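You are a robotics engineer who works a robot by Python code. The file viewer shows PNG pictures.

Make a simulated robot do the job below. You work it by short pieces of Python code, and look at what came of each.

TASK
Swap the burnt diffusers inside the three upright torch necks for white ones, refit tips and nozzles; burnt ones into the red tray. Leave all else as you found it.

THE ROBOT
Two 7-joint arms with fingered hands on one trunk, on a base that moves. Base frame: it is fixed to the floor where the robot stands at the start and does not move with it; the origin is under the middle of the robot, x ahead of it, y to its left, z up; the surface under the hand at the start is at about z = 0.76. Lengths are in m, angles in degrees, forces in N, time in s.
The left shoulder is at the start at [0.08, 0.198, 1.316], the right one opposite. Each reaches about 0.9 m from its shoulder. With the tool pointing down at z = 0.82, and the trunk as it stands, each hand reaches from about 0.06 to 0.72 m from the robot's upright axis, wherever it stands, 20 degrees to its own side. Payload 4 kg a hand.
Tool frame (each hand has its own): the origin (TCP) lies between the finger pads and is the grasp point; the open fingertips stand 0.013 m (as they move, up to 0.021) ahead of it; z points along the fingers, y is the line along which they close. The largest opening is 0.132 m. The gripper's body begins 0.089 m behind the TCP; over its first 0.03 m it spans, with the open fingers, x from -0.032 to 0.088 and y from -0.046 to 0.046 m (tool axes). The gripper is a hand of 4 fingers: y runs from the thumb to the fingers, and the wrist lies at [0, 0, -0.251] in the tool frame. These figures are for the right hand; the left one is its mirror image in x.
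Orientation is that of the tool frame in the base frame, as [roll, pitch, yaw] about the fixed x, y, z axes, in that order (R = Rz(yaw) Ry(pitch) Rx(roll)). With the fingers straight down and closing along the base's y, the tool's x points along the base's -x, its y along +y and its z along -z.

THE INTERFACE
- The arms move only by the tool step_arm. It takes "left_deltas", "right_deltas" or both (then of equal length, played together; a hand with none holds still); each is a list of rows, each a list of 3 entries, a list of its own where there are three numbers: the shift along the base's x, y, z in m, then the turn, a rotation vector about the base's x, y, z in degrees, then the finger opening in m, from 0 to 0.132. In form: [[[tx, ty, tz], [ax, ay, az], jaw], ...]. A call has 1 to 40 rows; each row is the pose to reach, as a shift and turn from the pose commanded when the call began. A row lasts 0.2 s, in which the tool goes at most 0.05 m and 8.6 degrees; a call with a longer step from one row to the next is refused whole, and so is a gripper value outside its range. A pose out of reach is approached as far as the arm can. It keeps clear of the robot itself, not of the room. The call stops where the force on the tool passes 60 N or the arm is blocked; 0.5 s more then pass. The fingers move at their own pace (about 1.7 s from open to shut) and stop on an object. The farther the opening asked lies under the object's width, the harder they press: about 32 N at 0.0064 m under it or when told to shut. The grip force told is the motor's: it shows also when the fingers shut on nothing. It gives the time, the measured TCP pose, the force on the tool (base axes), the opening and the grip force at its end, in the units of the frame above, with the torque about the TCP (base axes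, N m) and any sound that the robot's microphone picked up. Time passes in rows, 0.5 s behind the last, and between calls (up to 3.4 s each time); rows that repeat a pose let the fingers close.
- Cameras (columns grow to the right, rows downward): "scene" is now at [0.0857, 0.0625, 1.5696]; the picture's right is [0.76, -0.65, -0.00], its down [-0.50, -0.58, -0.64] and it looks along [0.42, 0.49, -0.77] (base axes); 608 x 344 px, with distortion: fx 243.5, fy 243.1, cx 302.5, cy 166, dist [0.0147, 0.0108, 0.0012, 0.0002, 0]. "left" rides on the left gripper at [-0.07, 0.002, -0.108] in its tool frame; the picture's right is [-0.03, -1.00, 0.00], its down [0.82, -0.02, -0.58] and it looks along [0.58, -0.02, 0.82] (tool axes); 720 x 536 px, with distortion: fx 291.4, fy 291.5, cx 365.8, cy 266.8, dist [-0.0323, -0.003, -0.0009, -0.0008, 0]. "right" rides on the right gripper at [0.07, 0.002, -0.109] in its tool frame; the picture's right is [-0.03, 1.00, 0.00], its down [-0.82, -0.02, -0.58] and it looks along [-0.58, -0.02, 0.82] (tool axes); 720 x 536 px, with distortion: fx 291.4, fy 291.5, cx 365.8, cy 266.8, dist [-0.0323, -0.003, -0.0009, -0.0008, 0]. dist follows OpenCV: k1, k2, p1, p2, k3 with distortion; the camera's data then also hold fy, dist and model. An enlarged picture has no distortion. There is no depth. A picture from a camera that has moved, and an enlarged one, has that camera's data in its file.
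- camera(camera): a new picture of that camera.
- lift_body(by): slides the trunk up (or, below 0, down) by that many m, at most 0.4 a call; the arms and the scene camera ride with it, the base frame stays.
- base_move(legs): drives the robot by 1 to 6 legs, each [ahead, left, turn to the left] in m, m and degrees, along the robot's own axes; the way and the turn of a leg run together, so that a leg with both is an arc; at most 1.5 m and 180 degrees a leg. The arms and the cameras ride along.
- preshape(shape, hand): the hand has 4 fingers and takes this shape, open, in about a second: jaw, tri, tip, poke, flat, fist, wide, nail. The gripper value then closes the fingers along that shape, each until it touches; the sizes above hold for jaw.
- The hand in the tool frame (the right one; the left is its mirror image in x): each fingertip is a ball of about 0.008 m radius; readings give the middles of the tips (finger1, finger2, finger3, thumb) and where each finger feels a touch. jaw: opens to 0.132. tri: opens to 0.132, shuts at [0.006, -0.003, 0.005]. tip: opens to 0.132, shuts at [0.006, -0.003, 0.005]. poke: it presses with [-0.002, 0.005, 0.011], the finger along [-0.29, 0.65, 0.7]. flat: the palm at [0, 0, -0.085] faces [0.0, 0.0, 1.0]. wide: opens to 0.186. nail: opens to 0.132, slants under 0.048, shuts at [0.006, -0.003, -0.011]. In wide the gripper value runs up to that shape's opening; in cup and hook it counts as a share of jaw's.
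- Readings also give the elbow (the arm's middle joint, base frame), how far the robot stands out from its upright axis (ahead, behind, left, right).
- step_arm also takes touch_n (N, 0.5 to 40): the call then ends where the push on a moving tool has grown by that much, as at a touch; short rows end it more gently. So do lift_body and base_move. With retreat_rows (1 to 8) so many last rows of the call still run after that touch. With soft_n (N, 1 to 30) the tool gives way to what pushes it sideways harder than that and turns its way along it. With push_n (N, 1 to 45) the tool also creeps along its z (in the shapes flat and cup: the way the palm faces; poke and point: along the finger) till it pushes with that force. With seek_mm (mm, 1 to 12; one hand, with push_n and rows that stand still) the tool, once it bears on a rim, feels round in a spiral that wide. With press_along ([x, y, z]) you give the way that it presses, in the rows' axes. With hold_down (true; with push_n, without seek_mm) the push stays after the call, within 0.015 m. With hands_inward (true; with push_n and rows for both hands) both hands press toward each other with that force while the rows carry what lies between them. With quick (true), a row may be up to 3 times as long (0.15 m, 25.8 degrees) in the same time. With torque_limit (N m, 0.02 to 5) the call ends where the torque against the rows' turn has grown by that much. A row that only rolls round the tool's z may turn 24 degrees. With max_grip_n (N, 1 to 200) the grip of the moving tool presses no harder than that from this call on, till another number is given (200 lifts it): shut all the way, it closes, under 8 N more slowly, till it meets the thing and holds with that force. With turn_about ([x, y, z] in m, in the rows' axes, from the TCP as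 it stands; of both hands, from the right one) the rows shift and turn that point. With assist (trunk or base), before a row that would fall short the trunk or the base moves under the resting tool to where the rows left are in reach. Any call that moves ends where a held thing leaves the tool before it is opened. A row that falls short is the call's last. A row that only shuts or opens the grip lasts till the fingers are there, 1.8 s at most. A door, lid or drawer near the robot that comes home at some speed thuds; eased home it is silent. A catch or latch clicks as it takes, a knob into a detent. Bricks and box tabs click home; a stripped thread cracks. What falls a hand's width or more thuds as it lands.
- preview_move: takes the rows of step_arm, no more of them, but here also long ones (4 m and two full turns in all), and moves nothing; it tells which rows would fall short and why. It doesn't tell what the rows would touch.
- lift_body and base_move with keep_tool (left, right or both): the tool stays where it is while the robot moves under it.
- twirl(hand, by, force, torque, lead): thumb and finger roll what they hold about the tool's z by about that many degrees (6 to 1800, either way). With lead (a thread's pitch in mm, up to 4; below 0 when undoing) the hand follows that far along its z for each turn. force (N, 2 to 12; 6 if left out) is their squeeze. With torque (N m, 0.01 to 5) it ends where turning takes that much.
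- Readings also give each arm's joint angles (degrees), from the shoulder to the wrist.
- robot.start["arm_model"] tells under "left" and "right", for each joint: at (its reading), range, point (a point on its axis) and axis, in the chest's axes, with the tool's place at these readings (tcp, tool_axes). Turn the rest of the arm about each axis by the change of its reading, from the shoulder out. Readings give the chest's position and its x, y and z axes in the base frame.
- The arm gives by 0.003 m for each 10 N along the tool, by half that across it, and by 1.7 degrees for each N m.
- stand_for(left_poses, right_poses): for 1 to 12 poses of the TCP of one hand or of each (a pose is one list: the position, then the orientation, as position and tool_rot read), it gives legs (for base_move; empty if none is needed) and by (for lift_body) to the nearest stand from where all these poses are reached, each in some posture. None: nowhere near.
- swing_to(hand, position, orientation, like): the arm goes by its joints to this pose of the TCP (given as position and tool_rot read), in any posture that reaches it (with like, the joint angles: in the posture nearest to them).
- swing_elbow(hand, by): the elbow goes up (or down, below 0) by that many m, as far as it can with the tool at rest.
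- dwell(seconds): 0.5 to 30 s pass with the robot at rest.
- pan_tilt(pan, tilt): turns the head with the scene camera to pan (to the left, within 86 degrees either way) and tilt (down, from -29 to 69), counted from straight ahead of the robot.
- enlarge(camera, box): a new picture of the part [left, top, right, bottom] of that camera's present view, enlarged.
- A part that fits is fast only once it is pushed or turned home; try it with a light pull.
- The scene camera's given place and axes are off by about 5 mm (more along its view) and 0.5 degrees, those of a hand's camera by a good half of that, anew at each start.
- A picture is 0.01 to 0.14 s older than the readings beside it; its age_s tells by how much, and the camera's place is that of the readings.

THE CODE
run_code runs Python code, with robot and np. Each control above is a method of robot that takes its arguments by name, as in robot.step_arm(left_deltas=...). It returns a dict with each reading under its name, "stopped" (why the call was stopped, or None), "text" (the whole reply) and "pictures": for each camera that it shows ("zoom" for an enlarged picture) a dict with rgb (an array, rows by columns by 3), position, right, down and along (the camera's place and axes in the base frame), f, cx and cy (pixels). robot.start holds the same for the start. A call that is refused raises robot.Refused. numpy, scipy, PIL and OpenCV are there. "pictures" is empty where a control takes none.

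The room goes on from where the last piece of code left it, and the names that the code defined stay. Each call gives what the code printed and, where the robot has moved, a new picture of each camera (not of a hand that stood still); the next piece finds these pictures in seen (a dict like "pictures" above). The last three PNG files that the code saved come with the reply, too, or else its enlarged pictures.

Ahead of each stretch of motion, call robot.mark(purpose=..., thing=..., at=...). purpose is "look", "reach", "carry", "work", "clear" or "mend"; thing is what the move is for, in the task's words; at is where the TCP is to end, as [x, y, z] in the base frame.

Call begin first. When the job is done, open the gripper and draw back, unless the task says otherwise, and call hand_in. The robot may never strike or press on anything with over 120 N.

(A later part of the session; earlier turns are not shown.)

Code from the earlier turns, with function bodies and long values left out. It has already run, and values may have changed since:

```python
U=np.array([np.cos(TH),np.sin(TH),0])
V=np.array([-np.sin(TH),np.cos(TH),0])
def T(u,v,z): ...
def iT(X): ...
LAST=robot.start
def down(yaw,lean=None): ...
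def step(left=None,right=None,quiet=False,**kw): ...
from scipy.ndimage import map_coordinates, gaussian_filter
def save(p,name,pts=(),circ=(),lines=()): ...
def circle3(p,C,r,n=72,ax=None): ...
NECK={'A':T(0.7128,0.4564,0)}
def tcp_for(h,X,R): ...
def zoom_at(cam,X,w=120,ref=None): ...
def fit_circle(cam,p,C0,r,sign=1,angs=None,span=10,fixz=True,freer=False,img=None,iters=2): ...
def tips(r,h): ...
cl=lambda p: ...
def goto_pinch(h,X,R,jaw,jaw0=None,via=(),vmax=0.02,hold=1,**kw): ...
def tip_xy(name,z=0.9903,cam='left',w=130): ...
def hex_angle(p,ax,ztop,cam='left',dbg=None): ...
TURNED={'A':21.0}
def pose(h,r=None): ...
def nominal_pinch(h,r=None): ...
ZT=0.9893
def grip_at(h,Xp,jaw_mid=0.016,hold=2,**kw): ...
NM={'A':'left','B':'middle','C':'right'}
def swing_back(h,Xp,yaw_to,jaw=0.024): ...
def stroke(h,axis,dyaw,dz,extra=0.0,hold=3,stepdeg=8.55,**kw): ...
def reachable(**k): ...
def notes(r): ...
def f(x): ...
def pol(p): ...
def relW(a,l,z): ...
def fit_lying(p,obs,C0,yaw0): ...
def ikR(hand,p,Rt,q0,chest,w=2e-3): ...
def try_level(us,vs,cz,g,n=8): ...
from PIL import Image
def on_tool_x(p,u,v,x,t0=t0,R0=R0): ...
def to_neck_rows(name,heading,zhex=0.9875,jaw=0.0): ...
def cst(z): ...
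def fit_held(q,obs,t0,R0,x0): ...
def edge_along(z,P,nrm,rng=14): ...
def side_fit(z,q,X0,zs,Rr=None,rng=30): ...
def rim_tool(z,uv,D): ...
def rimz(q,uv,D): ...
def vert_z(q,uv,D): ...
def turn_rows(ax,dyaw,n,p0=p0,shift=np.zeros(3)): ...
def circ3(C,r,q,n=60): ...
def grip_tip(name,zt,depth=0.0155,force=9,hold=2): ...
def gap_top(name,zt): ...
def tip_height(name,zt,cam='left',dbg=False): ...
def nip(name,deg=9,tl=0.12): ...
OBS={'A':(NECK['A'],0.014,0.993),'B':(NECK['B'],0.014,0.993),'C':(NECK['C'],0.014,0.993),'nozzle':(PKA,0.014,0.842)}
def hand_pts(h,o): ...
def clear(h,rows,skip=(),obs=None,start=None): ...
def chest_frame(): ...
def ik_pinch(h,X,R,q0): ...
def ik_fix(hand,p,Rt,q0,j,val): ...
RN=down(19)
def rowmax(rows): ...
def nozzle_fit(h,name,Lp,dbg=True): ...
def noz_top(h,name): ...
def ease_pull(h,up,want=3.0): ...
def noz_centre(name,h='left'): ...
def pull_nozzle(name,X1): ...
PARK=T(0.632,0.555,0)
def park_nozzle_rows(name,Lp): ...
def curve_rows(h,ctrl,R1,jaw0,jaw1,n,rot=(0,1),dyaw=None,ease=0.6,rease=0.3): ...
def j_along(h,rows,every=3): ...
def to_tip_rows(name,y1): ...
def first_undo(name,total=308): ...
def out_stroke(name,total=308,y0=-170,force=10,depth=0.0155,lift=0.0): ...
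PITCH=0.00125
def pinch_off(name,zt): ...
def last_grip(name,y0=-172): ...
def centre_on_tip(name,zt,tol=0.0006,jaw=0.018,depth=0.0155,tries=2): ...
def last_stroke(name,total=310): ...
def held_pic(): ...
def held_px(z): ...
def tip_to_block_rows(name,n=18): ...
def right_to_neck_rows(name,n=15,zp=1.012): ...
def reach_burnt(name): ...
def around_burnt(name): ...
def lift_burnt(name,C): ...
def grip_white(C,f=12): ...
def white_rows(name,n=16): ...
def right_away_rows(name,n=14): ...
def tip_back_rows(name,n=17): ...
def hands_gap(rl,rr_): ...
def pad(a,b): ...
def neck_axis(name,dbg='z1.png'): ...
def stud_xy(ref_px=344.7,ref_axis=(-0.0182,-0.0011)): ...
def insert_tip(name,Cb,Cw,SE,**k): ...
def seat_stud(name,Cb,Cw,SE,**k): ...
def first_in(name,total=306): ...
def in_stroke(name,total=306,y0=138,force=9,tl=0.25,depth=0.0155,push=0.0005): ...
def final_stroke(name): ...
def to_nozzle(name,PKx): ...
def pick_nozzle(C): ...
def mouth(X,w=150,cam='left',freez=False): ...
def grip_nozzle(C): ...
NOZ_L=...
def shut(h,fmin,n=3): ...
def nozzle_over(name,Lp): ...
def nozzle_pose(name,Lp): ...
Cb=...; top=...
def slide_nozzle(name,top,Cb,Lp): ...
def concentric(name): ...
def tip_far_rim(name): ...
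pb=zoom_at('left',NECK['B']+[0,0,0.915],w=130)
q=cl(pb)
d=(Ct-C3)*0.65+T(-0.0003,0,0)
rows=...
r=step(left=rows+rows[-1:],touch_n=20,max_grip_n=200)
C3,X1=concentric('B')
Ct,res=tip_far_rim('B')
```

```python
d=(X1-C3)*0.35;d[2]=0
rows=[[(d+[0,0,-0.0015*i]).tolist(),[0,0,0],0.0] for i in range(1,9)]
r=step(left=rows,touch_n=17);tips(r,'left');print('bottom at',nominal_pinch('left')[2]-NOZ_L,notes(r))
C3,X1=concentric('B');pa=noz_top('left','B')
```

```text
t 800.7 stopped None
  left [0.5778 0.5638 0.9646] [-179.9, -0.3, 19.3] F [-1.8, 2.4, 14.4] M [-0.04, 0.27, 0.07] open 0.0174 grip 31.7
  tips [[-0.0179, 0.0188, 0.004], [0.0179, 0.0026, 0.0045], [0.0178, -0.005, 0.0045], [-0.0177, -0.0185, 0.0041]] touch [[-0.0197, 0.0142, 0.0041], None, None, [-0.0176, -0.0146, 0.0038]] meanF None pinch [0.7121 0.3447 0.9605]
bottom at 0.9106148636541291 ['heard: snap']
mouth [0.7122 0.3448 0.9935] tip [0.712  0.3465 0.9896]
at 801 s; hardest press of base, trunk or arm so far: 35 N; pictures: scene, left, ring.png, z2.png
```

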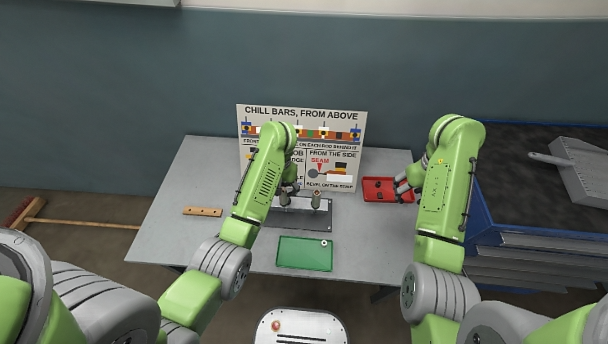

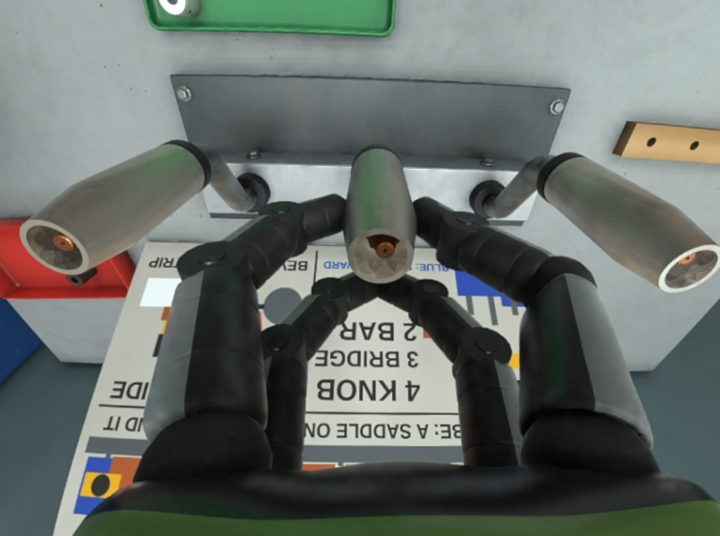

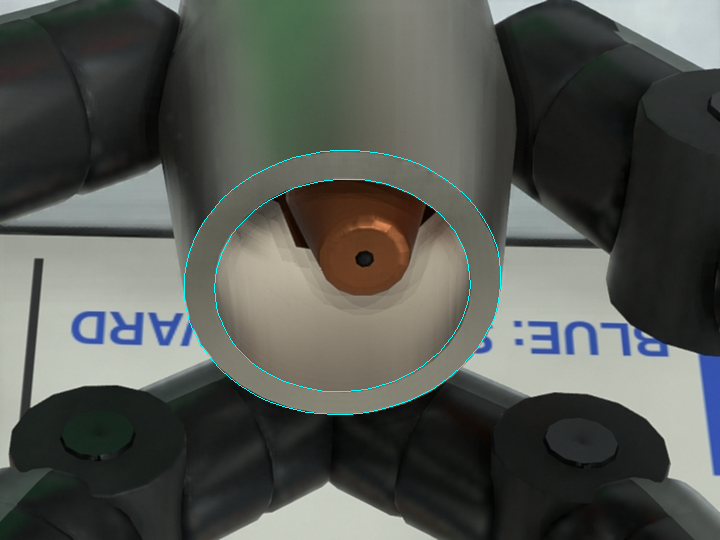

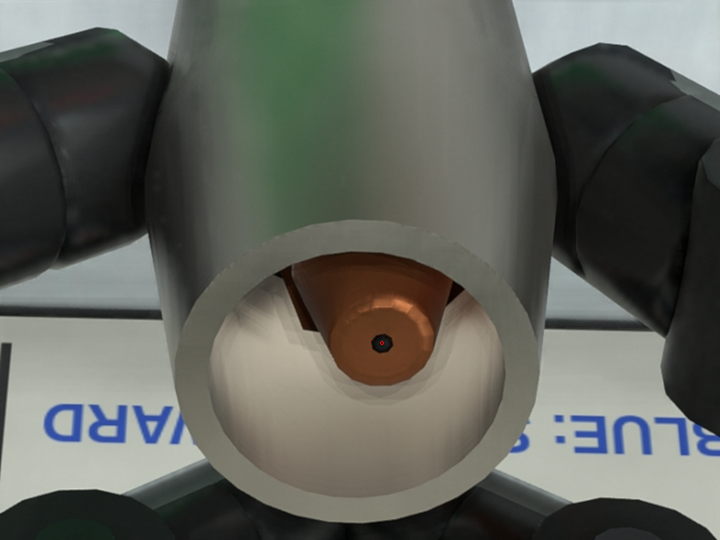

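```python
def ease_pull2(name,C3,X1,Fz):
    d=(X1-C3)*0.55;d[2]=0;up=Fz*0.00053+0.0018
    r=step(left=[[(d*min(1,t*1.5)+[0,0,up*t]).tolist(),[0,0,0],0.0] for t in (0.25,0.55,0.85,1,1,1,1)]);F=r['left_mean force'];print('  F',F,notes(r))
    if F[2]>-1.8:
        more=(F[2]+3)*0.00055
        r=step(left=[[[0,0,more*t],[0,0,0],0.0] for t in (0.5,1,1,1,1)]);print('  more',more,'F',r['left_mean force'],notes(r))
    return concentric(name)
C3,X1=ease_pull2('B',C3,X1,14.4)
```

```text
t 802.6 stopped None
  left [0.5775 0.563  0.9658] [-180.0, -0.3, 19.3] F [0.9, -0.9, -0.7] M [0.02, -0.03, 0.13] open 0.0172 grip 32.5
  F [1.28, -0.74, -0.62] []
t 803.7 stopped None
  left [0.577  0.5629 0.9661] [-179.9, -0.4, 19.2] F [-1.2, 0.6, -3.5] M [-0.01, -0.1, 0.07] open 0.0172 grip 31.7
  more 0.001309 F [0.85, -0.14, -3.97] []
mouth [0.7102 0.3463 0.9927] tip [0.7109 0.3469 0.9896]
at 804 s; hardest press of base, trunk or arm so far: 35 N; pictures: scene, ring.png, z2.png
```

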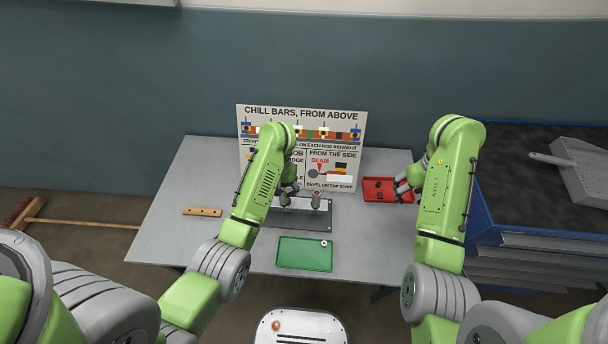

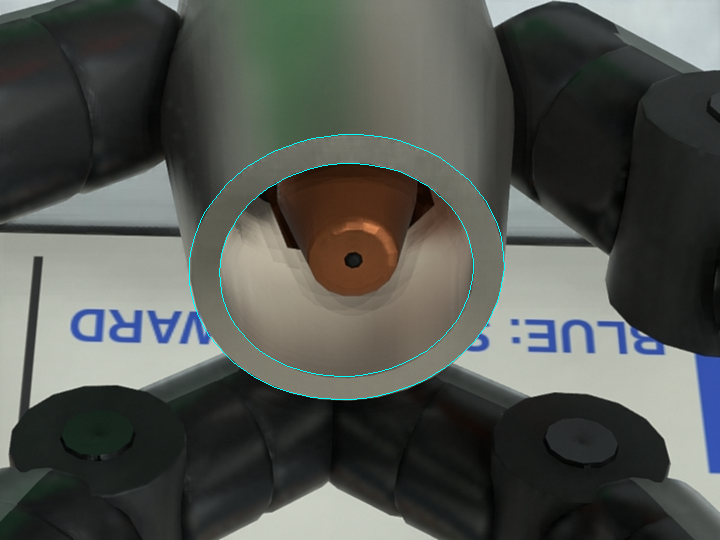

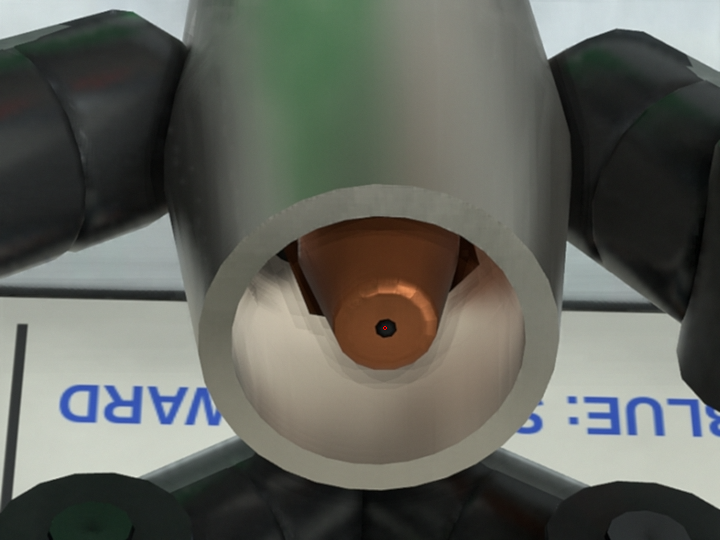

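```python
OBS.pop('nozzle');OBS.update({n:(NECK[n],0.014,0.996) for n in 'ABC'})
P0=nominal_pinch('left');NECK['C']=T(0.7112,0.2358,0)
robot.mark(purpose='reach',thing='nozzle of the right torch neck',at=tcp_for('left',NECK['C']+[0,0,0.9615],RN).tolist())
rows=curve_rows('left',[P0+[0,0,0.08],P0+[0,0,0.09],NECK['C']+[0,0,1.055],NECK['C']+[0,0,1.012]],RN,0.048,0.048,10)
cc=clear('left',rows);print(rowmax(rows),cc)
if min(cc['C'][0],cc['B'][0])>0.005 and reachable(left_deltas=rows):
    r=step(left=[[[0,0,0],[0,0,0],0.048]]+rows+rows[-1:]);tips(r,'left')
    X1,p,uv=tip_xy('C',z=ZT);print(iT(X1));NECK['C']=np.r_[(X1[:2]+NECK['C'][:2])/2,0]
    r=step(left=goto_pinch('left',NECK['C']+[0,0,0.962],RN,0.042,jaw0=0.048,vmax=0.013,hold=1));print(r['left_joint angles'])
    X1,p,uv=tip_xy('C',z=ZT);print(iT(X1),iT(nominal_pinch('left')));save(p,'z2.png',[uv],lines=[circle3(cl(p),np.r_[X1[:2],0.993],0.0107)])
```

```text
(np.float64(0.0241), np.float64(0.04)) {'A': (0.0356, 0), 'B': (0.0093, 0), 'C': (0.0154, 9), 'placard': (0.0885, 9)}
t 807.3 stopped None
  left [0.615  0.4587 1.0198] [-179.8, -0.2, 19.1] F [0.7, 0.0, 0.2] M [-0.03, 0.04, -0.02] open 0.0471 grip 0.0
  tips [[-0.0184, 0.0313, 0.0054], [0.0178, 0.0317, 0.0058], [0.0179, -0.0318, 0.0051], [-0.0191, -0.0323, 0.0043]] touch None meanF None pinch [0.7121 0.234  1.0149]
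[0.7105 0.2369 0.9893]
t 809.1 stopped None
  left [0.6141 0.4592 0.9674] [179.9, 0.4, 18.7] F [-0.2, -0.1, -0.3] M [-0.05, 0.0, 0.01] open 0.0424 grip 0.0
[-27.5, 5.9, 41.5, 60.5, 127.3, 138.4, 64.6]
[0.7097 0.2359 0.9893] [0.7101 0.2355 0.9615]
at 809 s; hardest press of base, trunk or arm so far: 35 N; pictures: scene, left, z2.png
```

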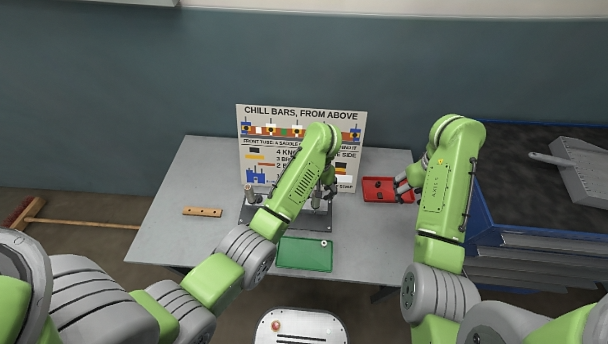

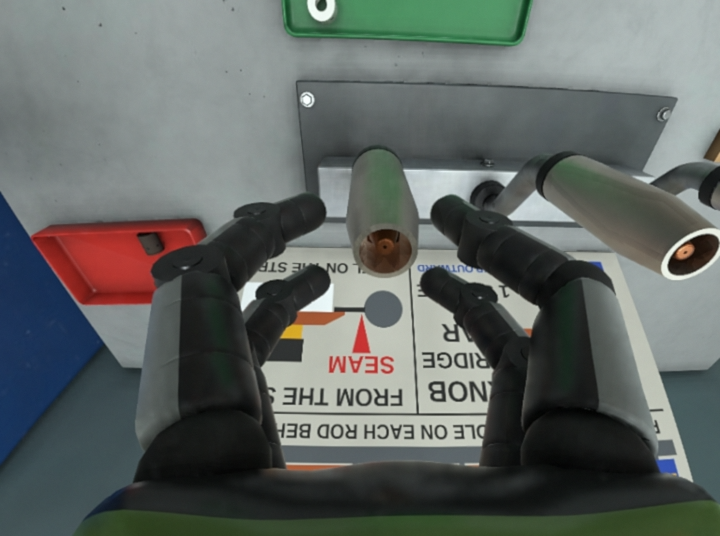

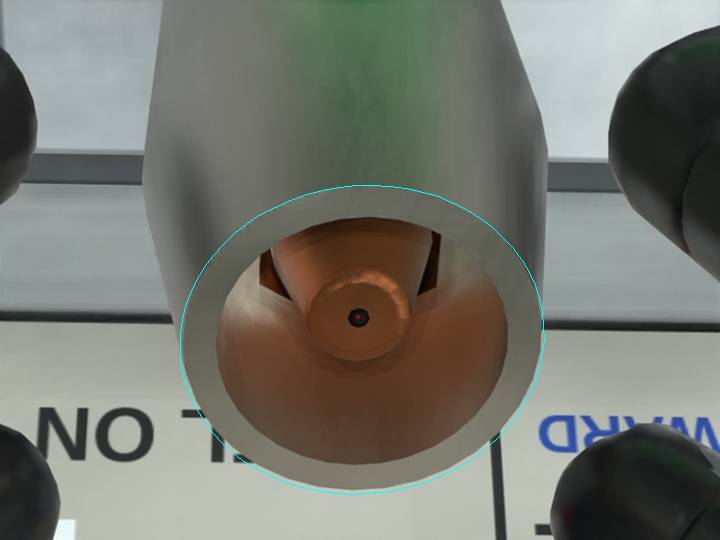

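```python
NECK['C']=np.r_[(X1[:2]+2*NECK['C'][:2])/3,0]
def pull_nozzle(name,X1):
    robot.mark(purpose='work',thing='nozzle of the '+NM[name]+' torch neck',at=tcp_for('left',NECK[name]+[0,0,1.055],RN).tolist())
    r=grip_at('left',np.r_[X1[:2],0.9615]+T(0.0002,0.0004,0),jaw_mid=0.033,hold=4,max_grip_n=28)
    if r['left_finger_force']<18: r=shut('left',18,n=2)
    Lp=nominal_pinch('left')[2]-0.912;z0=nominal_pinch('left')[2]
    r=step(left=[[[0,0,z],[0,0,0],0.0] for z in (0.002,0.004,0.007,0.010,0.013,0.017,0.022,0.028)],touch_n=30);tips(r,'left');print(notes(r),'rose',nominal_pinch('left')[2]-z0,'Lp',Lp)
    return r,Lp
r,NOZ_L=pull_nozzle('C',X1)
if r['stopped'] is None and any('pop' in n for n in notes(r)) and r['left_finger_force']>12:
    rows,nz=park_nozzle_rows('C',NOZ_L)
    cc=clear('left',[[a,b,0.028] for a,b,c in rows],skip=('C',));print(cc);J=j_along('left',rows)
    robot.mark(purpose='carry',thing='nozzle of the right torch neck',at=tcp_for('left',PARK+[0,0,0.76+NOZ_L],RN).tolist())
    if min(nz.values())>0.008 and min(v[0] for v in cc.values())>0.01 and reachable(left_deltas=rows):
        r=step(left=rows,max_grip_n=18);tips(r,'left');print(r['left_joint angles'])
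        if r['stopped'] is None:
            r=step(left=[[[0,0,-0.002*i],[0,0,0],0.0] for i in range(1,9)],touch_n=3);tips(r,'left');print(iT(nominal_pinch('left')))
```

```text
shift [-0.2434  0.7517  0.0117]
t 811.4 stopped None
  left [0.6117 0.462  0.9666] [179.9, 0.4, 18.8] F [-0.3, 0.2, 0.1] M [0.02, 0.01, -0.01] open 0.0217 grip 11.0
  tips [[-0.0179, 0.024, 0.0053], [0.0181, 0.0065, 0.0044], [0.0182, -0.008, 0.005], [-0.0189, -0.0254, 0.0044]] touch None meanF [-0.01, 0.29, 0.13] pinch [0.7104 0.2384 0.9619]
  tips [[-0.0178, 0.0192, 0.0044], [0.0184, 0.0056, 0.0053], [0.0175, -0.0059, 0.0045], [-0.0191, -0.0198, 0.0056]] touch [[-0.017, 0.0137, 0.0041], None, None, [-0.0164, -0.015, 0.0047]] meanF [-0.35, -1.58, -0.15] pinch [0.7102 0.2363 0.9624]
  grip 12.8
t 815.6 stopped None
  left [0.6123 0.4599 0.9961] [179.9, 0.3, 18.8] F [0.2, 0.0, -1.4] M [0.01, -0.05, -0.04] open 0.0147 grip 19.9
  tips [[-0.0187, 0.019, 0.0047], [0.0184, 0.0056, 0.0053], [0.0183, -0.0049, 0.0051], [-0.0191, -0.0198, 0.0056]] touch [[-0.0174, 0.0141, 0.0047], None, None, [-0.0172, -0.0152, 0.0054]] meanF None pinch [0.7097 0.236  0.991 ]
['heard: pop'] rose 0.02982886608679236 Lp 0.04931516722151996
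nozzle clearance {'A': np.float64(0.0247), 'B': np.float64(0.0247), 'C': np.float64(0.0191)} 24 (np.float64(0.0349), np.float64(0.02))
{'A': (0.0383, 19), 'B': (0.0524, 0), 'placard': (0.0879, 1)}
j min [-27. -24.  47.  47. 110. 106.  17.   0.] max [ 19.   5.  87.  63. 146. 159.  59.   0.]
t 821.0 stopped None
  left [0.4324 0.7364 0.822 ] [-180.0, 0.0, 19.2] F [0.3, 0.4, -1.7] M [-0.03, -0.04, 0.01] open 0.0138 grip 17.3
  tips [[-0.018, 0.0193, 0.0038], [0.0181, 0.0038, 0.005], [0.0183, -0.0049, 0.0051], [-0.0188, -0.0185, 0.0052]] touch [[-0.017, 0.0143, 0.0052], None, None, [-0.0172, -0.0143, 0.0049]] meanF None pinch [0.6302 0.555  0.8175]
[17.4, -21.9, 48.4, 60.5, 146.9, 105.2, 39.9]
t 822.4 stopped stopped in row 5 (left hand): the force on the tool changed by as much as was asked; the commanded pose now lies on the row's line, as far along as the tool got
  left [0.4335 0.7357 0.8163] [-180.0, 0.1, 19.2] F [-0.5, 0.2, 0.2] M [0.01, 0.02, 0.03] open 0.0138 grip 18.1
  tips [[-0.018, 0.0193, 0.0038], [0.0181, 0.0038, 0.005], [0.0183, -0.0049, 0.0051], [-0.0188, -0.0185, 0.0052]] touch [[-0.0174, 0.0144, 0.0037], None, None, [-0.0175, -0.0143, 0.005]] meanF None pinch [0.631  0.554  0.8118]
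[0.6317 0.5557 0.8105]
at 822 s; hardest press of base, trunk or arm so far: 35 N; pictures: scene, left
```

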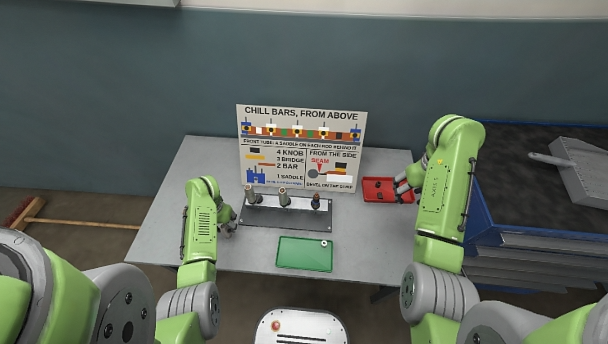

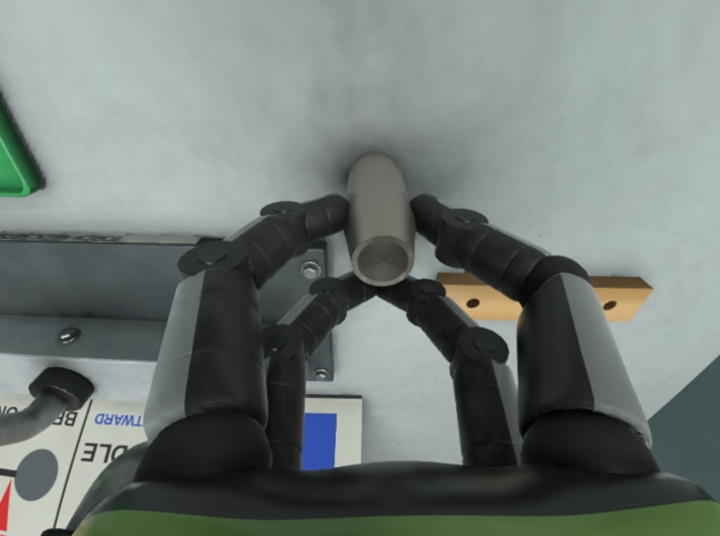

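```python
def yaw_of(h):
    R=pose(h)[1].as_matrix();y=np.degrees(np.arctan2(R[1,0],R[0,0]))
    if h=='left':
        ref=LAST['left_joint angles'][6]-25;y=ref+(y-ref+180)%360-180
    return y
PKC=np.r_[nominal_pinch('left')[:2],0];OBS['nozzle']=(PKC,0.014,0.843);OBS['C']=(NECK['C'],0.007,0.99)
print(yaw_of('left'),LAST['chest position'])
for yw in (-190,-180,-170,110,120,130,138):
    for q0 in ([-25,-5,50,65,112,155,yw+25.],):
        q,e1,e2=ik_pinch('left',NECK['C']+[0,0,0.976],down(yw),np.array(q0));print(yw,np.round(q),round(e1,1),round(e2,1))
def to_tip_rows(name,y1,n=33):
    P0=nominal_pinch('left');N=NECK[name]
    return curve_rows('left',[P0+[0,0,0.11],T(0.70,0.60,0.86),T(0.735,0.60,1.08),T(0.72,0.50,1.10),N+T(0,0.06,1.08),N+[0,0,1.06],N+[0,0,1.02],N+[0,0,0.975]],None,0.048,0.03,n,rot=(0.08,0.95),dyaw=y1-yaw_of('left'),rease=0.3,ease=0.75)
rows=to_tip_rows('C',-184);cc=clear('left',rows);print(rowmax(rows),cc);J=j_along('left',rows);print(reachable(left_deltas=rows))
```

```text
19.198093317404698 [0.1408, 0.3186, 1.4146]
-190 [ -28.   -1.   43.   71.  119.  149. -151.] 0.0 0.0
-180 [ -28.   -1.   42.   71.  119.  149. -141.] 0.0 0.0
-170 [ -29.   -0.   42.   71.  119.  149. -131.] 0.0 0.0
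110 [-26.   2.  42.  69. 121. 147. 148.] 0.0 0.0
120 [-26.   1.  42.  69. 120. 148. 158.] 0.0 0.0
130 [-27.   1.  42.  70. 120. 148. 168.] 0.0 0.0
138 [-27.   5.  33.  78. 115. 154. 171.] 0.0 0.0
(np.float64(0.024), np.float64(8.13)) {'A': (0.0192, 13), 'B': (0.0345, 32), 'C': (0.0071, 30), 'nozzle': (0.0078, 3), 'placard': (0.0536, 21)}
j min [ -28.  -26.   48.   33.  121.  105. -128.    0.] max [ 17. -15.  94.  61. 147. 147.  40.   0.]
True
at 822 s; hardest press of base, trunk or arm so far: 35 N; pictures: scene
```

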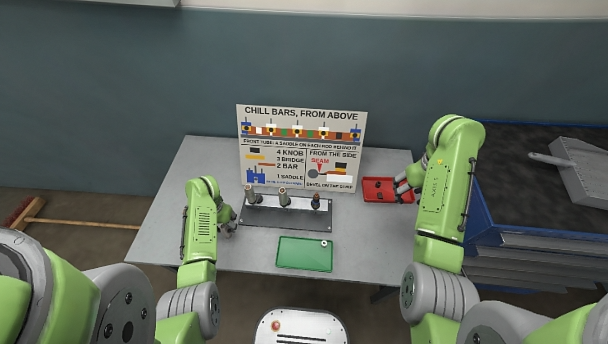

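```python
rows=to_tip_rows('C',-190,n=34);cc=clear('left',rows);print(rowmax(rows),cc)
robot.mark(purpose='reach',thing='tip of the right torch neck',at=tcp_for('left',NECK['C']+[0,0,0.974],down(-190)).tolist())
if min(v[0] for v in cc.values())>0.005 and reachable(left_deltas=rows):
    r=step(left=[[[0,0,0],[0,0,0],0.048]]*2+rows+rows[-1:]);tips(r,'left');print(r['left_joint angles'],yaw_of('left'))
    X1,p,uv=tip_xy('C',z=ZT);print(iT(X1),iT(nominal_pinch('left')),tip_height('C',ZT));save(p,'z2.png',[uv])
```

```text
(np.float64(0.0232), np.float64(8.13)) {'A': (0.0215, 13), 'B': (0.0319, 33), 'C': (0.0071, 33), 'nozzle': (0.008, 3), 'placard': (0.0534, 22)}
t 831.1 stopped None
  left [0.577  0.4585 0.9798] [179.6, -0.3, 170.0] F [-0.4, -0.2, -0.7] M [0.01, 0.0, -0.01] open 0.0309 grip 0.0
  tips [[-0.0187, 0.0231, 0.005], [0.0185, 0.0225, 0.0051], [0.0179, -0.0236, 0.0045], [-0.0177, -0.0236, 0.0052]] touch None meanF None pinch [0.7106 0.2367 0.9746]
[-28.6, -13.7, 75.8, 39.8, 134.0, 127.9, -135.9] -190.0446796894943
[0.7098 0.2359 0.9893] [0.709  0.2361 0.9732] 0.9892849232250046
at 831 s; hardest press of base, trunk or arm so far: 35 N; pictures: scene, left, z2.png
```

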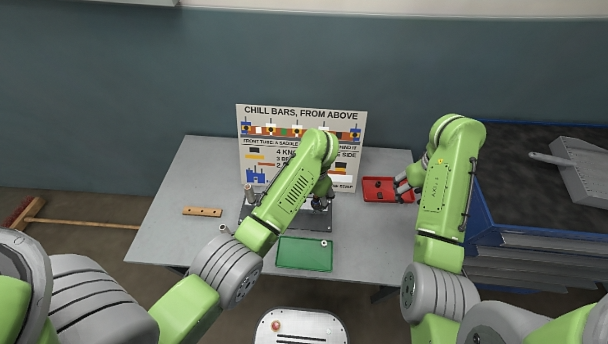

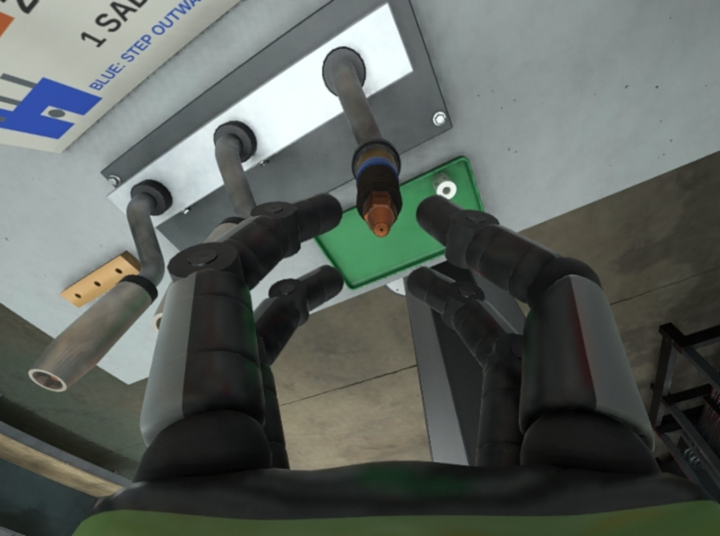

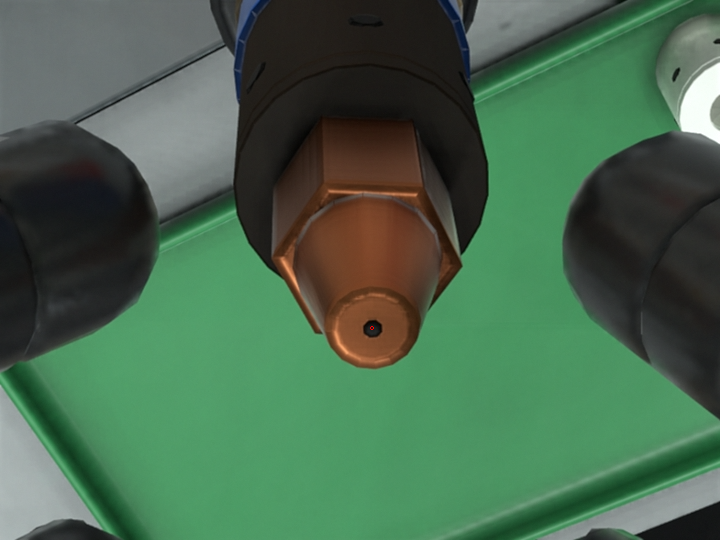

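```python
TURNED['C']=0;NECK['C']=np.r_[(X1[:2]+2*NECK['C'][:2])/3,0]
def first_undo(name,total=308):
    y0=yaw_of('left')
    robot.mark(purpose='work',thing='tip of the '+NM[name]+' torch neck',at=tcp_for('left',NECK[name]+[0,0,0.975],down(y0+total)).tolist())
    grip_tip(name,ZT,0.0150,force=200,hold=4)
    if LAST['left_finger_force']<26: shut('left',26,n=2)
    X0,p0_,uv0=tip_xy(name,z=ZT);h0=hex_angle(p0_,X0,ZT)
    r=stroke('left',X0,total,PITCH*total/360,hold=2,torque_limit=0.5)
    done=yaw_of('left')-y0;TURNED[name]+=done
    zt=ZT+PITCH*TURNED[name]/360
    X1,p,uv=tip_xy(name,z=zt);h1=hex_angle(p,X1,zt)
    print('turned',round(done),'slip (mod 60)',round(((done-(h1-h0))+30)%60-30,1),'height',round(tip_height(name,zt),4))
    S=Image.new('RGB',(1440,540));S.paste(Image.fromarray(p0_['rgb']),(0,0));S.paste(Image.fromarray(p['rgb']),(720,0));S.save('z2.png')
    return r
p0,R0=pose('left');ax=nominal_pinch('left')
if reachable(left_deltas=[[a,b,0.03] for a,b,c in turn_rows(ax,308,38,p0=p0)]): r=first_undo('C')
```

```text
shift [ 0.8987 -0.2464  1.116 ]
t 833.3 stopped None
  left [0.5776 0.4588 0.9799] [179.7, -0.4, 170.1] F [-1.1, -1.1, 0.0] M [0.01, -0.02, 0.02] open 0.0092 grip 31.7
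  tips [[-0.0175, 0.0101, 0.0027], [0.0175, 0.0042, 0.0042], [0.0177, -0.0055, 0.0042], [-0.019, -0.0119, 0.0042]] touch [[-0.0185, 0.0056, 0.003], None, None, [-0.0181, -0.0076, 0.005]] meanF [-0.21, -0.14, 0.24] pinch [0.711  0.2362 0.9763]
  tip [0.709  0.2351 0.9893] pinch [0.709  0.2357 0.975 ]
t 841.4 stopped None
  left [0.5874 0.4729 0.9818] [-180.0, -0.2, 117.9] F [-2.0, 2.1, -0.3] M [0.06, 0.06, 0.02] open 0.0092 grip 31.8
  tips [[-0.0175, 0.0101, 0.0027], [0.0175, 0.0042, 0.0042], [0.0177, -0.0055, 0.0042], [-0.0182, -0.0122, 0.0044]] touch [[-0.0176, 0.0058, 0.0022], None, None, [-0.0177, -0.008, 0.0039]] meanF [-1.29, 1.86, -0.25] pinch [0.7111 0.2381 0.9782]
  Mpinch [0.0464 0.0515 0.027 ] [-26.6, 9.8, 23.2, 83.6, 110.5, 158.7, 146.2]
turned 308 slip (mod 60) 3.4 height 0.9903
at 841 s; hardest press of base, trunk or arm so far: 35 N; pictures: scene, left, z2.png
```

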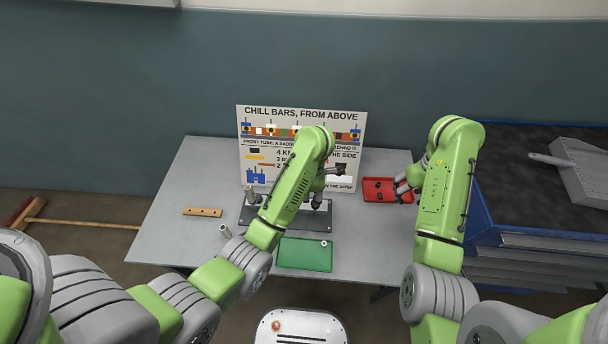

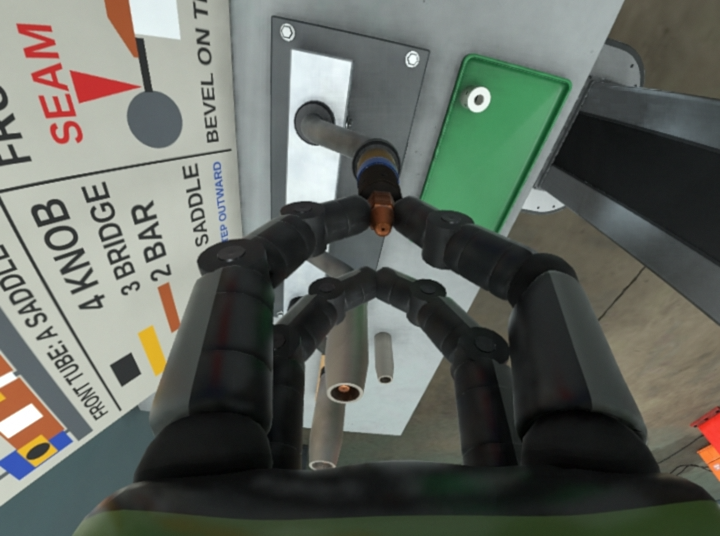

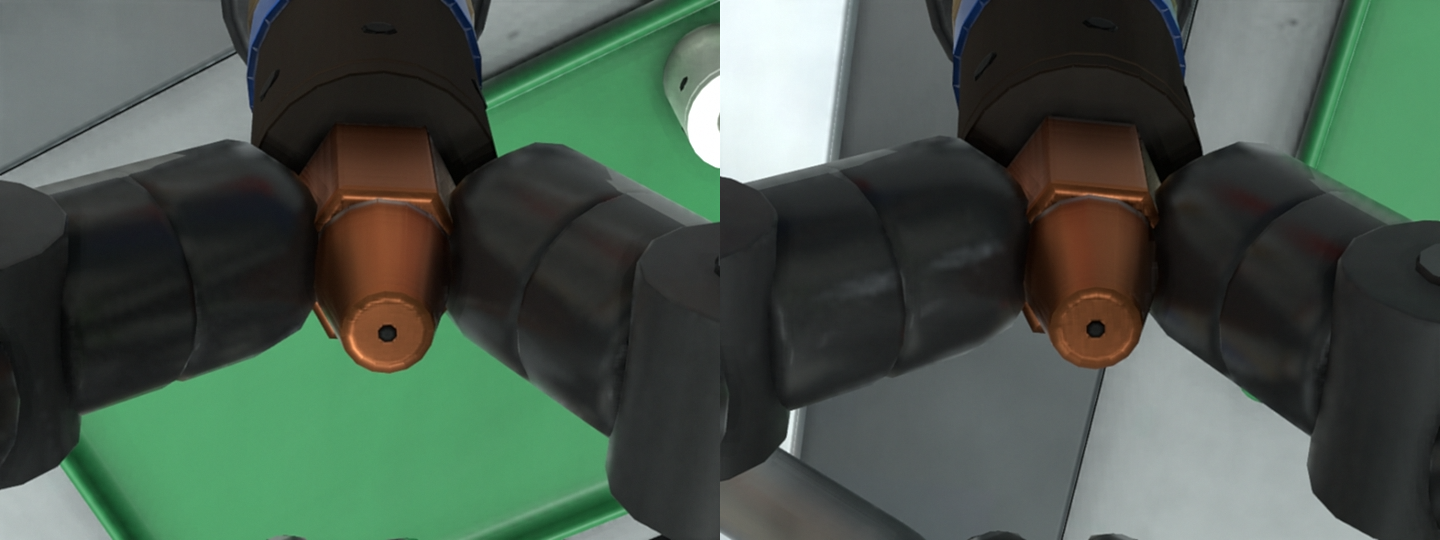

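```python
def out_stroke(name,total=308,y0=-190,force=9,depth=0.0155):
    zt=ZT+PITCH*TURNED[name]/360
    robot.mark(purpose='work',thing='tip of the '+NM[name]+' torch neck',at=tcp_for('left',NECK[name]+[0,0,zt-depth],down(y0+total)).tolist())
    r=swing_back('left',NECK[name]+[0,0,zt-depth],y0)
    assert r['stopped'] is None
    grip_tip(name,zt,depth,force);ya=yaw_of('left')
    X0,p0_,uv0=tip_xy(name,z=zt);h0=hex_angle(p0_,X0,zt);H0=tip_height(name,zt)
    r=stroke('left',X0,total,PITCH*total/360,hold=2,torque_limit=0.4)
    done=yaw_of('left')-ya;TURNED[name]+=done
    zt=ZT+PITCH*TURNED[name]/360
    X1,p,uv=tip_xy(name,z=zt);h1=hex_angle(p,X1,zt)
    print('turned',round(done),'total',round(TURNED[name]),'slip (mod 60)',round(((done-(h1-h0))+30)%60-30,1),'height',round(H0,4),round(tip_height(name,zt),4))
    S=Image.new('RGB',(1440,540));S.paste(Image.fromarray(p0_['rgb']),(0,0));S.paste(Image.fromarray(p['rgb']),(720,0));S.save('z2.png')
    assert r['stopped'] is None
    return r
for k in range(3): r=out_stroke('C')
```

```text
t 850.6 stopped None
  left [0.5797 0.4587 0.9814] [179.9, 0.0, 169.8] F [-0.5, -0.4, 0.0] M [0.0, -0.01, -0.02] open 0.0246 grip 0.0
  shift [-1.1998  0.4069 -1.5857]
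t 852.4 stopped None
  left [0.579  0.4581 0.9797] [179.9, 0.0, 169.9] F [-0.7, 0.7, -0.2] M [0.02, 0.0, 0.0] open 0.0115 grip 9.4
  tips [[-0.018, 0.0125, 0.0041], [0.0181, 0.0056, 0.0021], [0.0186, -0.0057, 0.0019], [-0.0176, -0.0123, 0.0036]] touch [[-0.0179, 0.0065, 0.0042], None, None, [-0.0177, -0.0077, 0.0043]] meanF [-0.25, 0.13, 0.16] pinch [0.7122 0.2361 0.9759]
  tip [0.7085 0.2359 0.9904] pinch [0.7081 0.2361 0.9747]
t 860.8 stopped None
  left [0.5883 0.4705 0.9797] [-179.9, 0.2, 118.5] F [-2.2, 0.9, 3.1] M [-0.04, -0.01, -0.03] open 0.0104 grip 9.0
  tips [[-0.0177, 0.011, 0.0053], [0.0181, 0.0058, 0.0025], [0.0186, -0.0057, 0.0019], [-0.0176, -0.0128, 0.0055]] touch [[-0.0184, 0.0059, 0.0048], None, None, [-0.0182, -0.0076, 0.005]] meanF [-2.29, 0.8, 2.98] pinch [0.7114 0.2358 0.9744]
  Mpinch [0.0053 0.0024 0.0015] [-26.5, 10.8, 21.2, 84.8, 110.6, 158.8, 146.7]
turned 309 total 617 slip (mod 60) 5.2 height 0.9904 0.9916
t 870.6 stopped None
  left [0.5797 0.4575 0.9809] [179.8, -0.2, 169.6] F [0.9, 0.4, 0.0] M [-0.01, -0.02, 0.01] open 0.0234 grip 0.1
  shift [-1.1308  1.2892 -0.7298]
t 872.6 stopped None
  left [0.5782 0.4587 0.9791] [179.7, -0.1, 169.7] F [0.0, 0.0, 0.6] M [0.0, 0.0, 0.02] open 0.0127 grip 8.8
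  tips [[-0.0175, 0.0122, 0.0037], [0.0178, 0.0064, 0.0023], [0.0179, -0.0057, 0.0012], [-0.0184, -0.0129, 0.0044]] touch [[-0.018, 0.0077, 0.0042], None, None, [-0.0182, -0.0066, 0.0036]] meanF [-0.04, 0.26, 0.14] pinch [0.7115 0.2364 0.975 ]
  tip [0.7099 0.2356 0.9914] pinch [0.7083 0.2358 0.9738]
t 881.1 stopped None
  left [0.5873 0.4715 0.9802] [180.0, -0.4, 117.5] F [-0.9, 1.7, 0.6] M [-0.03, 0.03, -0.04] open 0.012 grip 4.7
  tips [[-0.0175, 0.0122, 0.0037], [0.0178, 0.0064, 0.0023], [0.0179, -0.0057, 0.0012], [-0.0184, -0.0129, 0.0044]] touch [[-0.0183, 0.006, 0.0038], None, None, [-0.0197, -0.0081, 0.0031]] meanF [-0.95, 0.84, 1.65] pinch [0.7111 0.2368 0.976 ]
  Mpinch [-0.0069  0.0377 -0.0306] [-26.5, 11.8, 18.6, 86.8, 108.4, 160.8, 143.9]
turned 308 total 924 slip (mod 60) 9.3 height 0.9912 0.9922
t 890.2 stopped None
  left [0.5798 0.4579 0.9836] [179.7, 0.1, 169.8] F [-0.6, -0.7, 0.7] M [0.0, 0.01, -0.01] open 0.0229 grip 0.0
  shift [-0.4871  0.125  -0.264 ]
t 891.6 stopped None
  left [0.5795 0.4575 0.9833] [179.7, 0.0, 169.8] F [-0.9, -0.2, -0.3] M [-0.05, 0.0, -0.02] open 0.0126 grip 8.8
  tips [[-0.0177, 0.0128, 0.0039], [0.0173, 0.0059, 0.0022], [0.0183, -0.0064, 0.0017], [-0.0182, -0.0131, 0.0043]] touch [[-0.0185, 0.0065, 0.0038], None, None, [-0.0166, -0.0074, 0.0047]] meanF [0.28, -0.82, 0.01] pinch [0.7125 0.235  0.9792]
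  tip [0.7099 0.2354 0.9925] pinch [0.71   0.2348 0.977 ]
t 899.9 stopped None
  left [0.5884 0.4697 0.9832] [-179.9, 0.0, 117.7] F [0.4, -0.6, 2.2] M [-0.03, 0.0, -0.04] open 0.0128 grip 9.2
  tips [[-0.0177, 0.0128, 0.0039], [0.0173, 0.0059, 0.0022], [0.0183, -0.0064, 0.0017], [-0.0182, -0.0131, 0.0052]] touch [[-0.0177, 0.0059, 0.0036], None, None, [-0.0166, -0.0082, 0.0056]] meanF [-0.41, -1.09, 1.35] pinch [0.7118 0.2348 0.9787]
  Mpinch [-0.0021  0.0083 -0.0248] [-26.6, 12.9, 17.2, 87.8, 106.8, 163.0, 142.3]
turned 308 total 1232 slip (mod 60) 4.5 height 0.9921 0.9941
at 900 s; hardest press of base, trunk or arm so far: 35 N; pictures: scene, left, z2.png
```

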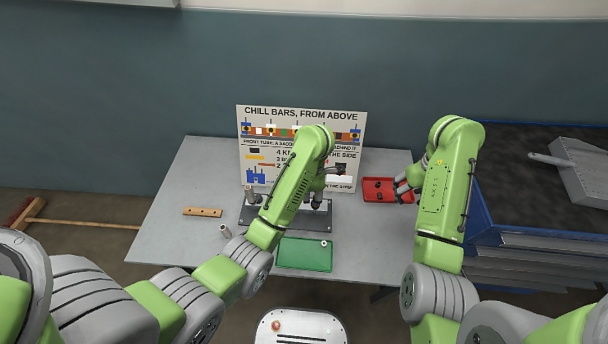

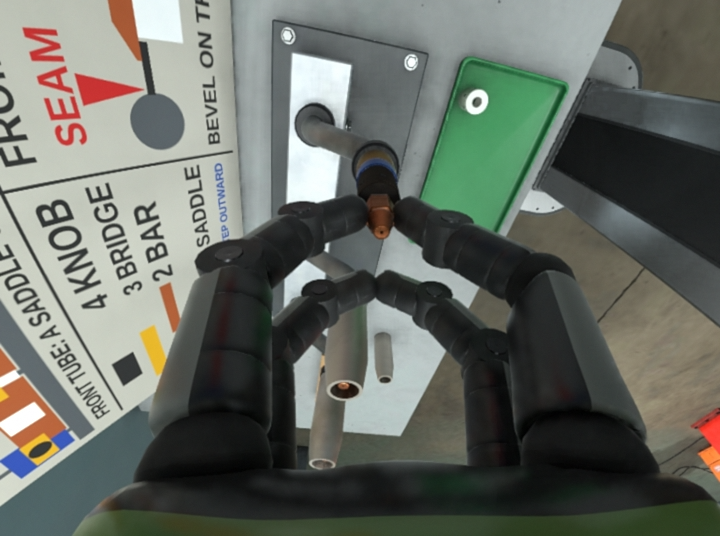

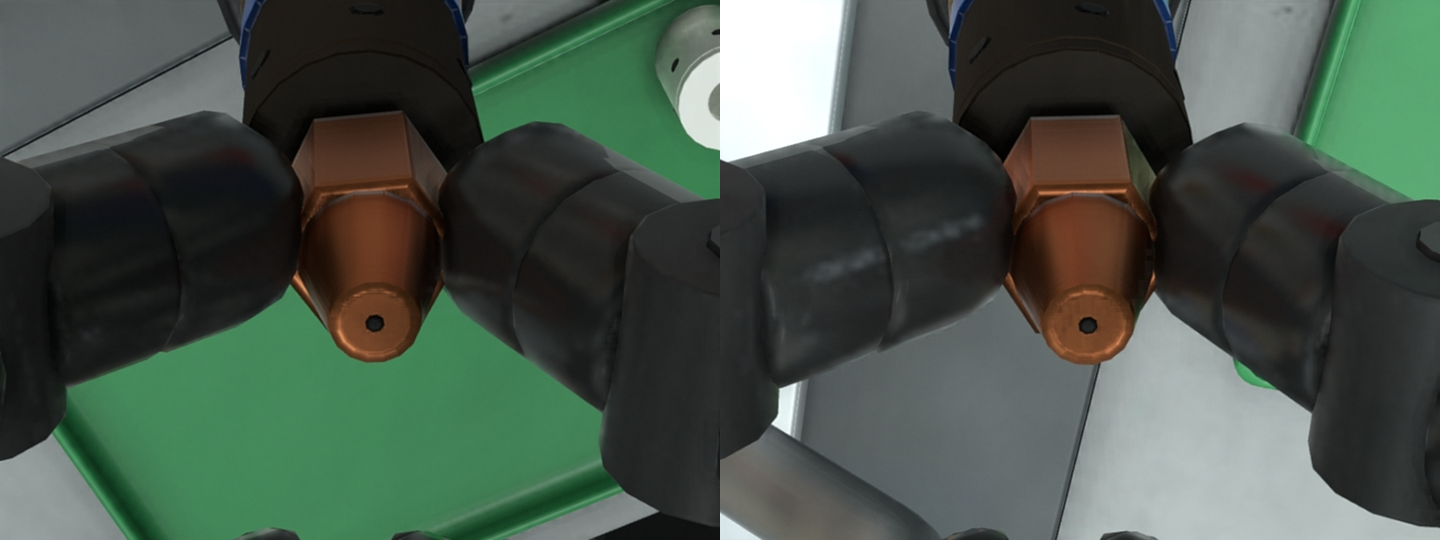

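```python
zt=ZT+PITCH*TURNED['C']/360
robot.mark(purpose='work',thing='tip of the right torch neck',at=tcp_for('left',NECK['C']+[0,0,zt-0.0155],down(118)).tolist())
r=swing_back('left',NECK['C']+[0,0,zt-0.0155],-192,jaw=0.022);assert r['stopped'] is None
print('z',nominal_pinch('left')[2]-(zt-0.0155),tip_height('C',zt),zt)
centre_on_tip('C',zt,jaw=0.022)
r=step(left=[[[0,0,0],[0,0,0],0.016]]+[[[0,0,0],[0,0,0],0.0]]*4,max_grip_n=8.5);tips(r,'left')
if r['left_finger_force']<7: shut('left',7,n=2)
off,X1,p=pinch_off('C',zt);print('axis in hand',off,iT(nominal_pinch('left')));save(p,'z2.png')
hC0=held_pic();print(held_px(hC0))
```

```text
t 909.3 stopped None
  left [0.5765 0.4598 0.9838] [-180.0, -0.1, 168.3] F [-0.7, -0.5, -0.3] M [0.01, -0.04, 0.0] open 0.0238 grip 0.0
z -0.00078158846199472 0.9933714625841642 0.9935789637891728
  off [-0.8 -1.1]
  off [-0.1 -0.2]
t 911.9 stopped None
  left [0.5776 0.4582 0.9833] [-180.0, -0.1, 168.3] F [0.0, -0.9, 0.6] M [-0.01, 0.01, -0.02] open 0.0124 grip 8.3
  tips [[-0.0181, 0.012, 0.0043], [0.0178, 0.0057, 0.0017], [0.0186, -0.0058, 0.0025], [-0.019, -0.0128, 0.0037]] touch [[-0.0179, 0.0057, 0.0038], None, None, [-0.0172, -0.0075, 0.0037]] meanF [0.0, -0.16, 0.0] pinch [0.711  0.2354 0.9793]
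axis in hand [-0.0183 -0.0009  0.005 ] [0.7102 0.2365 0.9773]
[340.9 372.4]
at 912 s; hardest press of base, trunk or arm so far: 35 N; pictures: scene, left, z2.png
```

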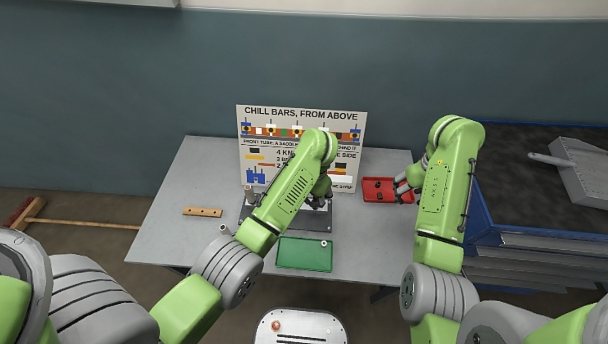

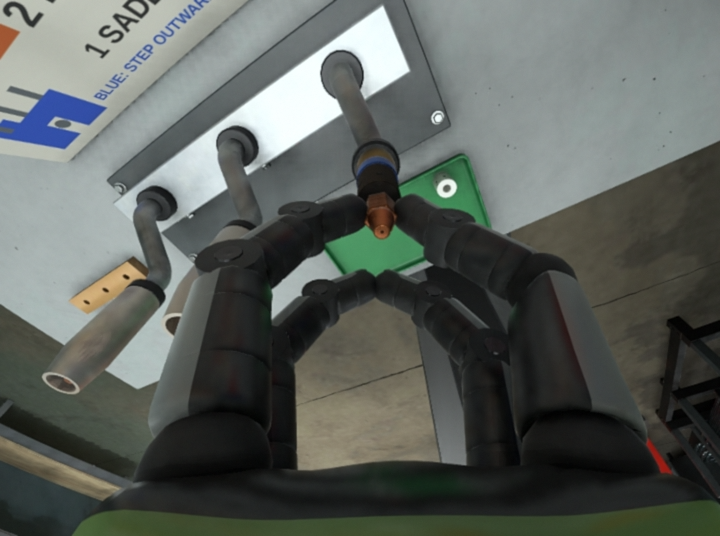

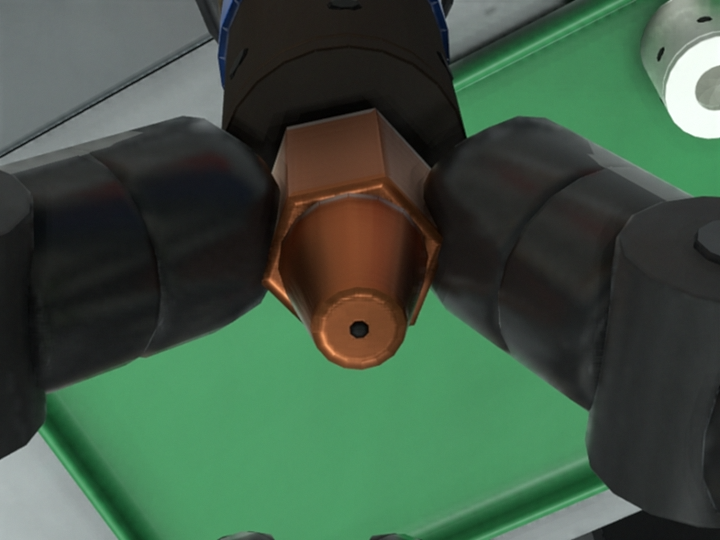

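```python
r=last_stroke('C');hC1=held_pic();print(held_px(hC1))
```

```text
t 920.1 stopped None
  left [0.5881 0.4711 0.9851] [180.0, 0.0, 117.9] F [-0.2, 0.1, 0.3] M [-0.01, -0.02, -0.02] open 0.0124 grip 8.5
  tips [[-0.0179, 0.0118, 0.0043], [0.0178, 0.0057, 0.0017], [0.0186, -0.0058, 0.0025], [-0.019, -0.0128, 0.0037]] touch [[-0.019, 0.0052, 0.0042], None, None, [-0.0179, -0.0084, 0.0037]] meanF [-0.49, 0.08, -0.17] pinch [0.7118 0.2357 0.9811]
  Mpinch [-0.0132 -0.0238 -0.0125] [-26.7, 12.2, 18.3, 87.3, 107.2, 162.2, 143.2]
axis in hand [-0.0185 -0.0007  0.005 ] height 0.9938347705834167 []
[338.6 368.6]
at 920 s; hardest press of base, trunk or arm so far: 35 N; pictures: scene, left, z2.png
```

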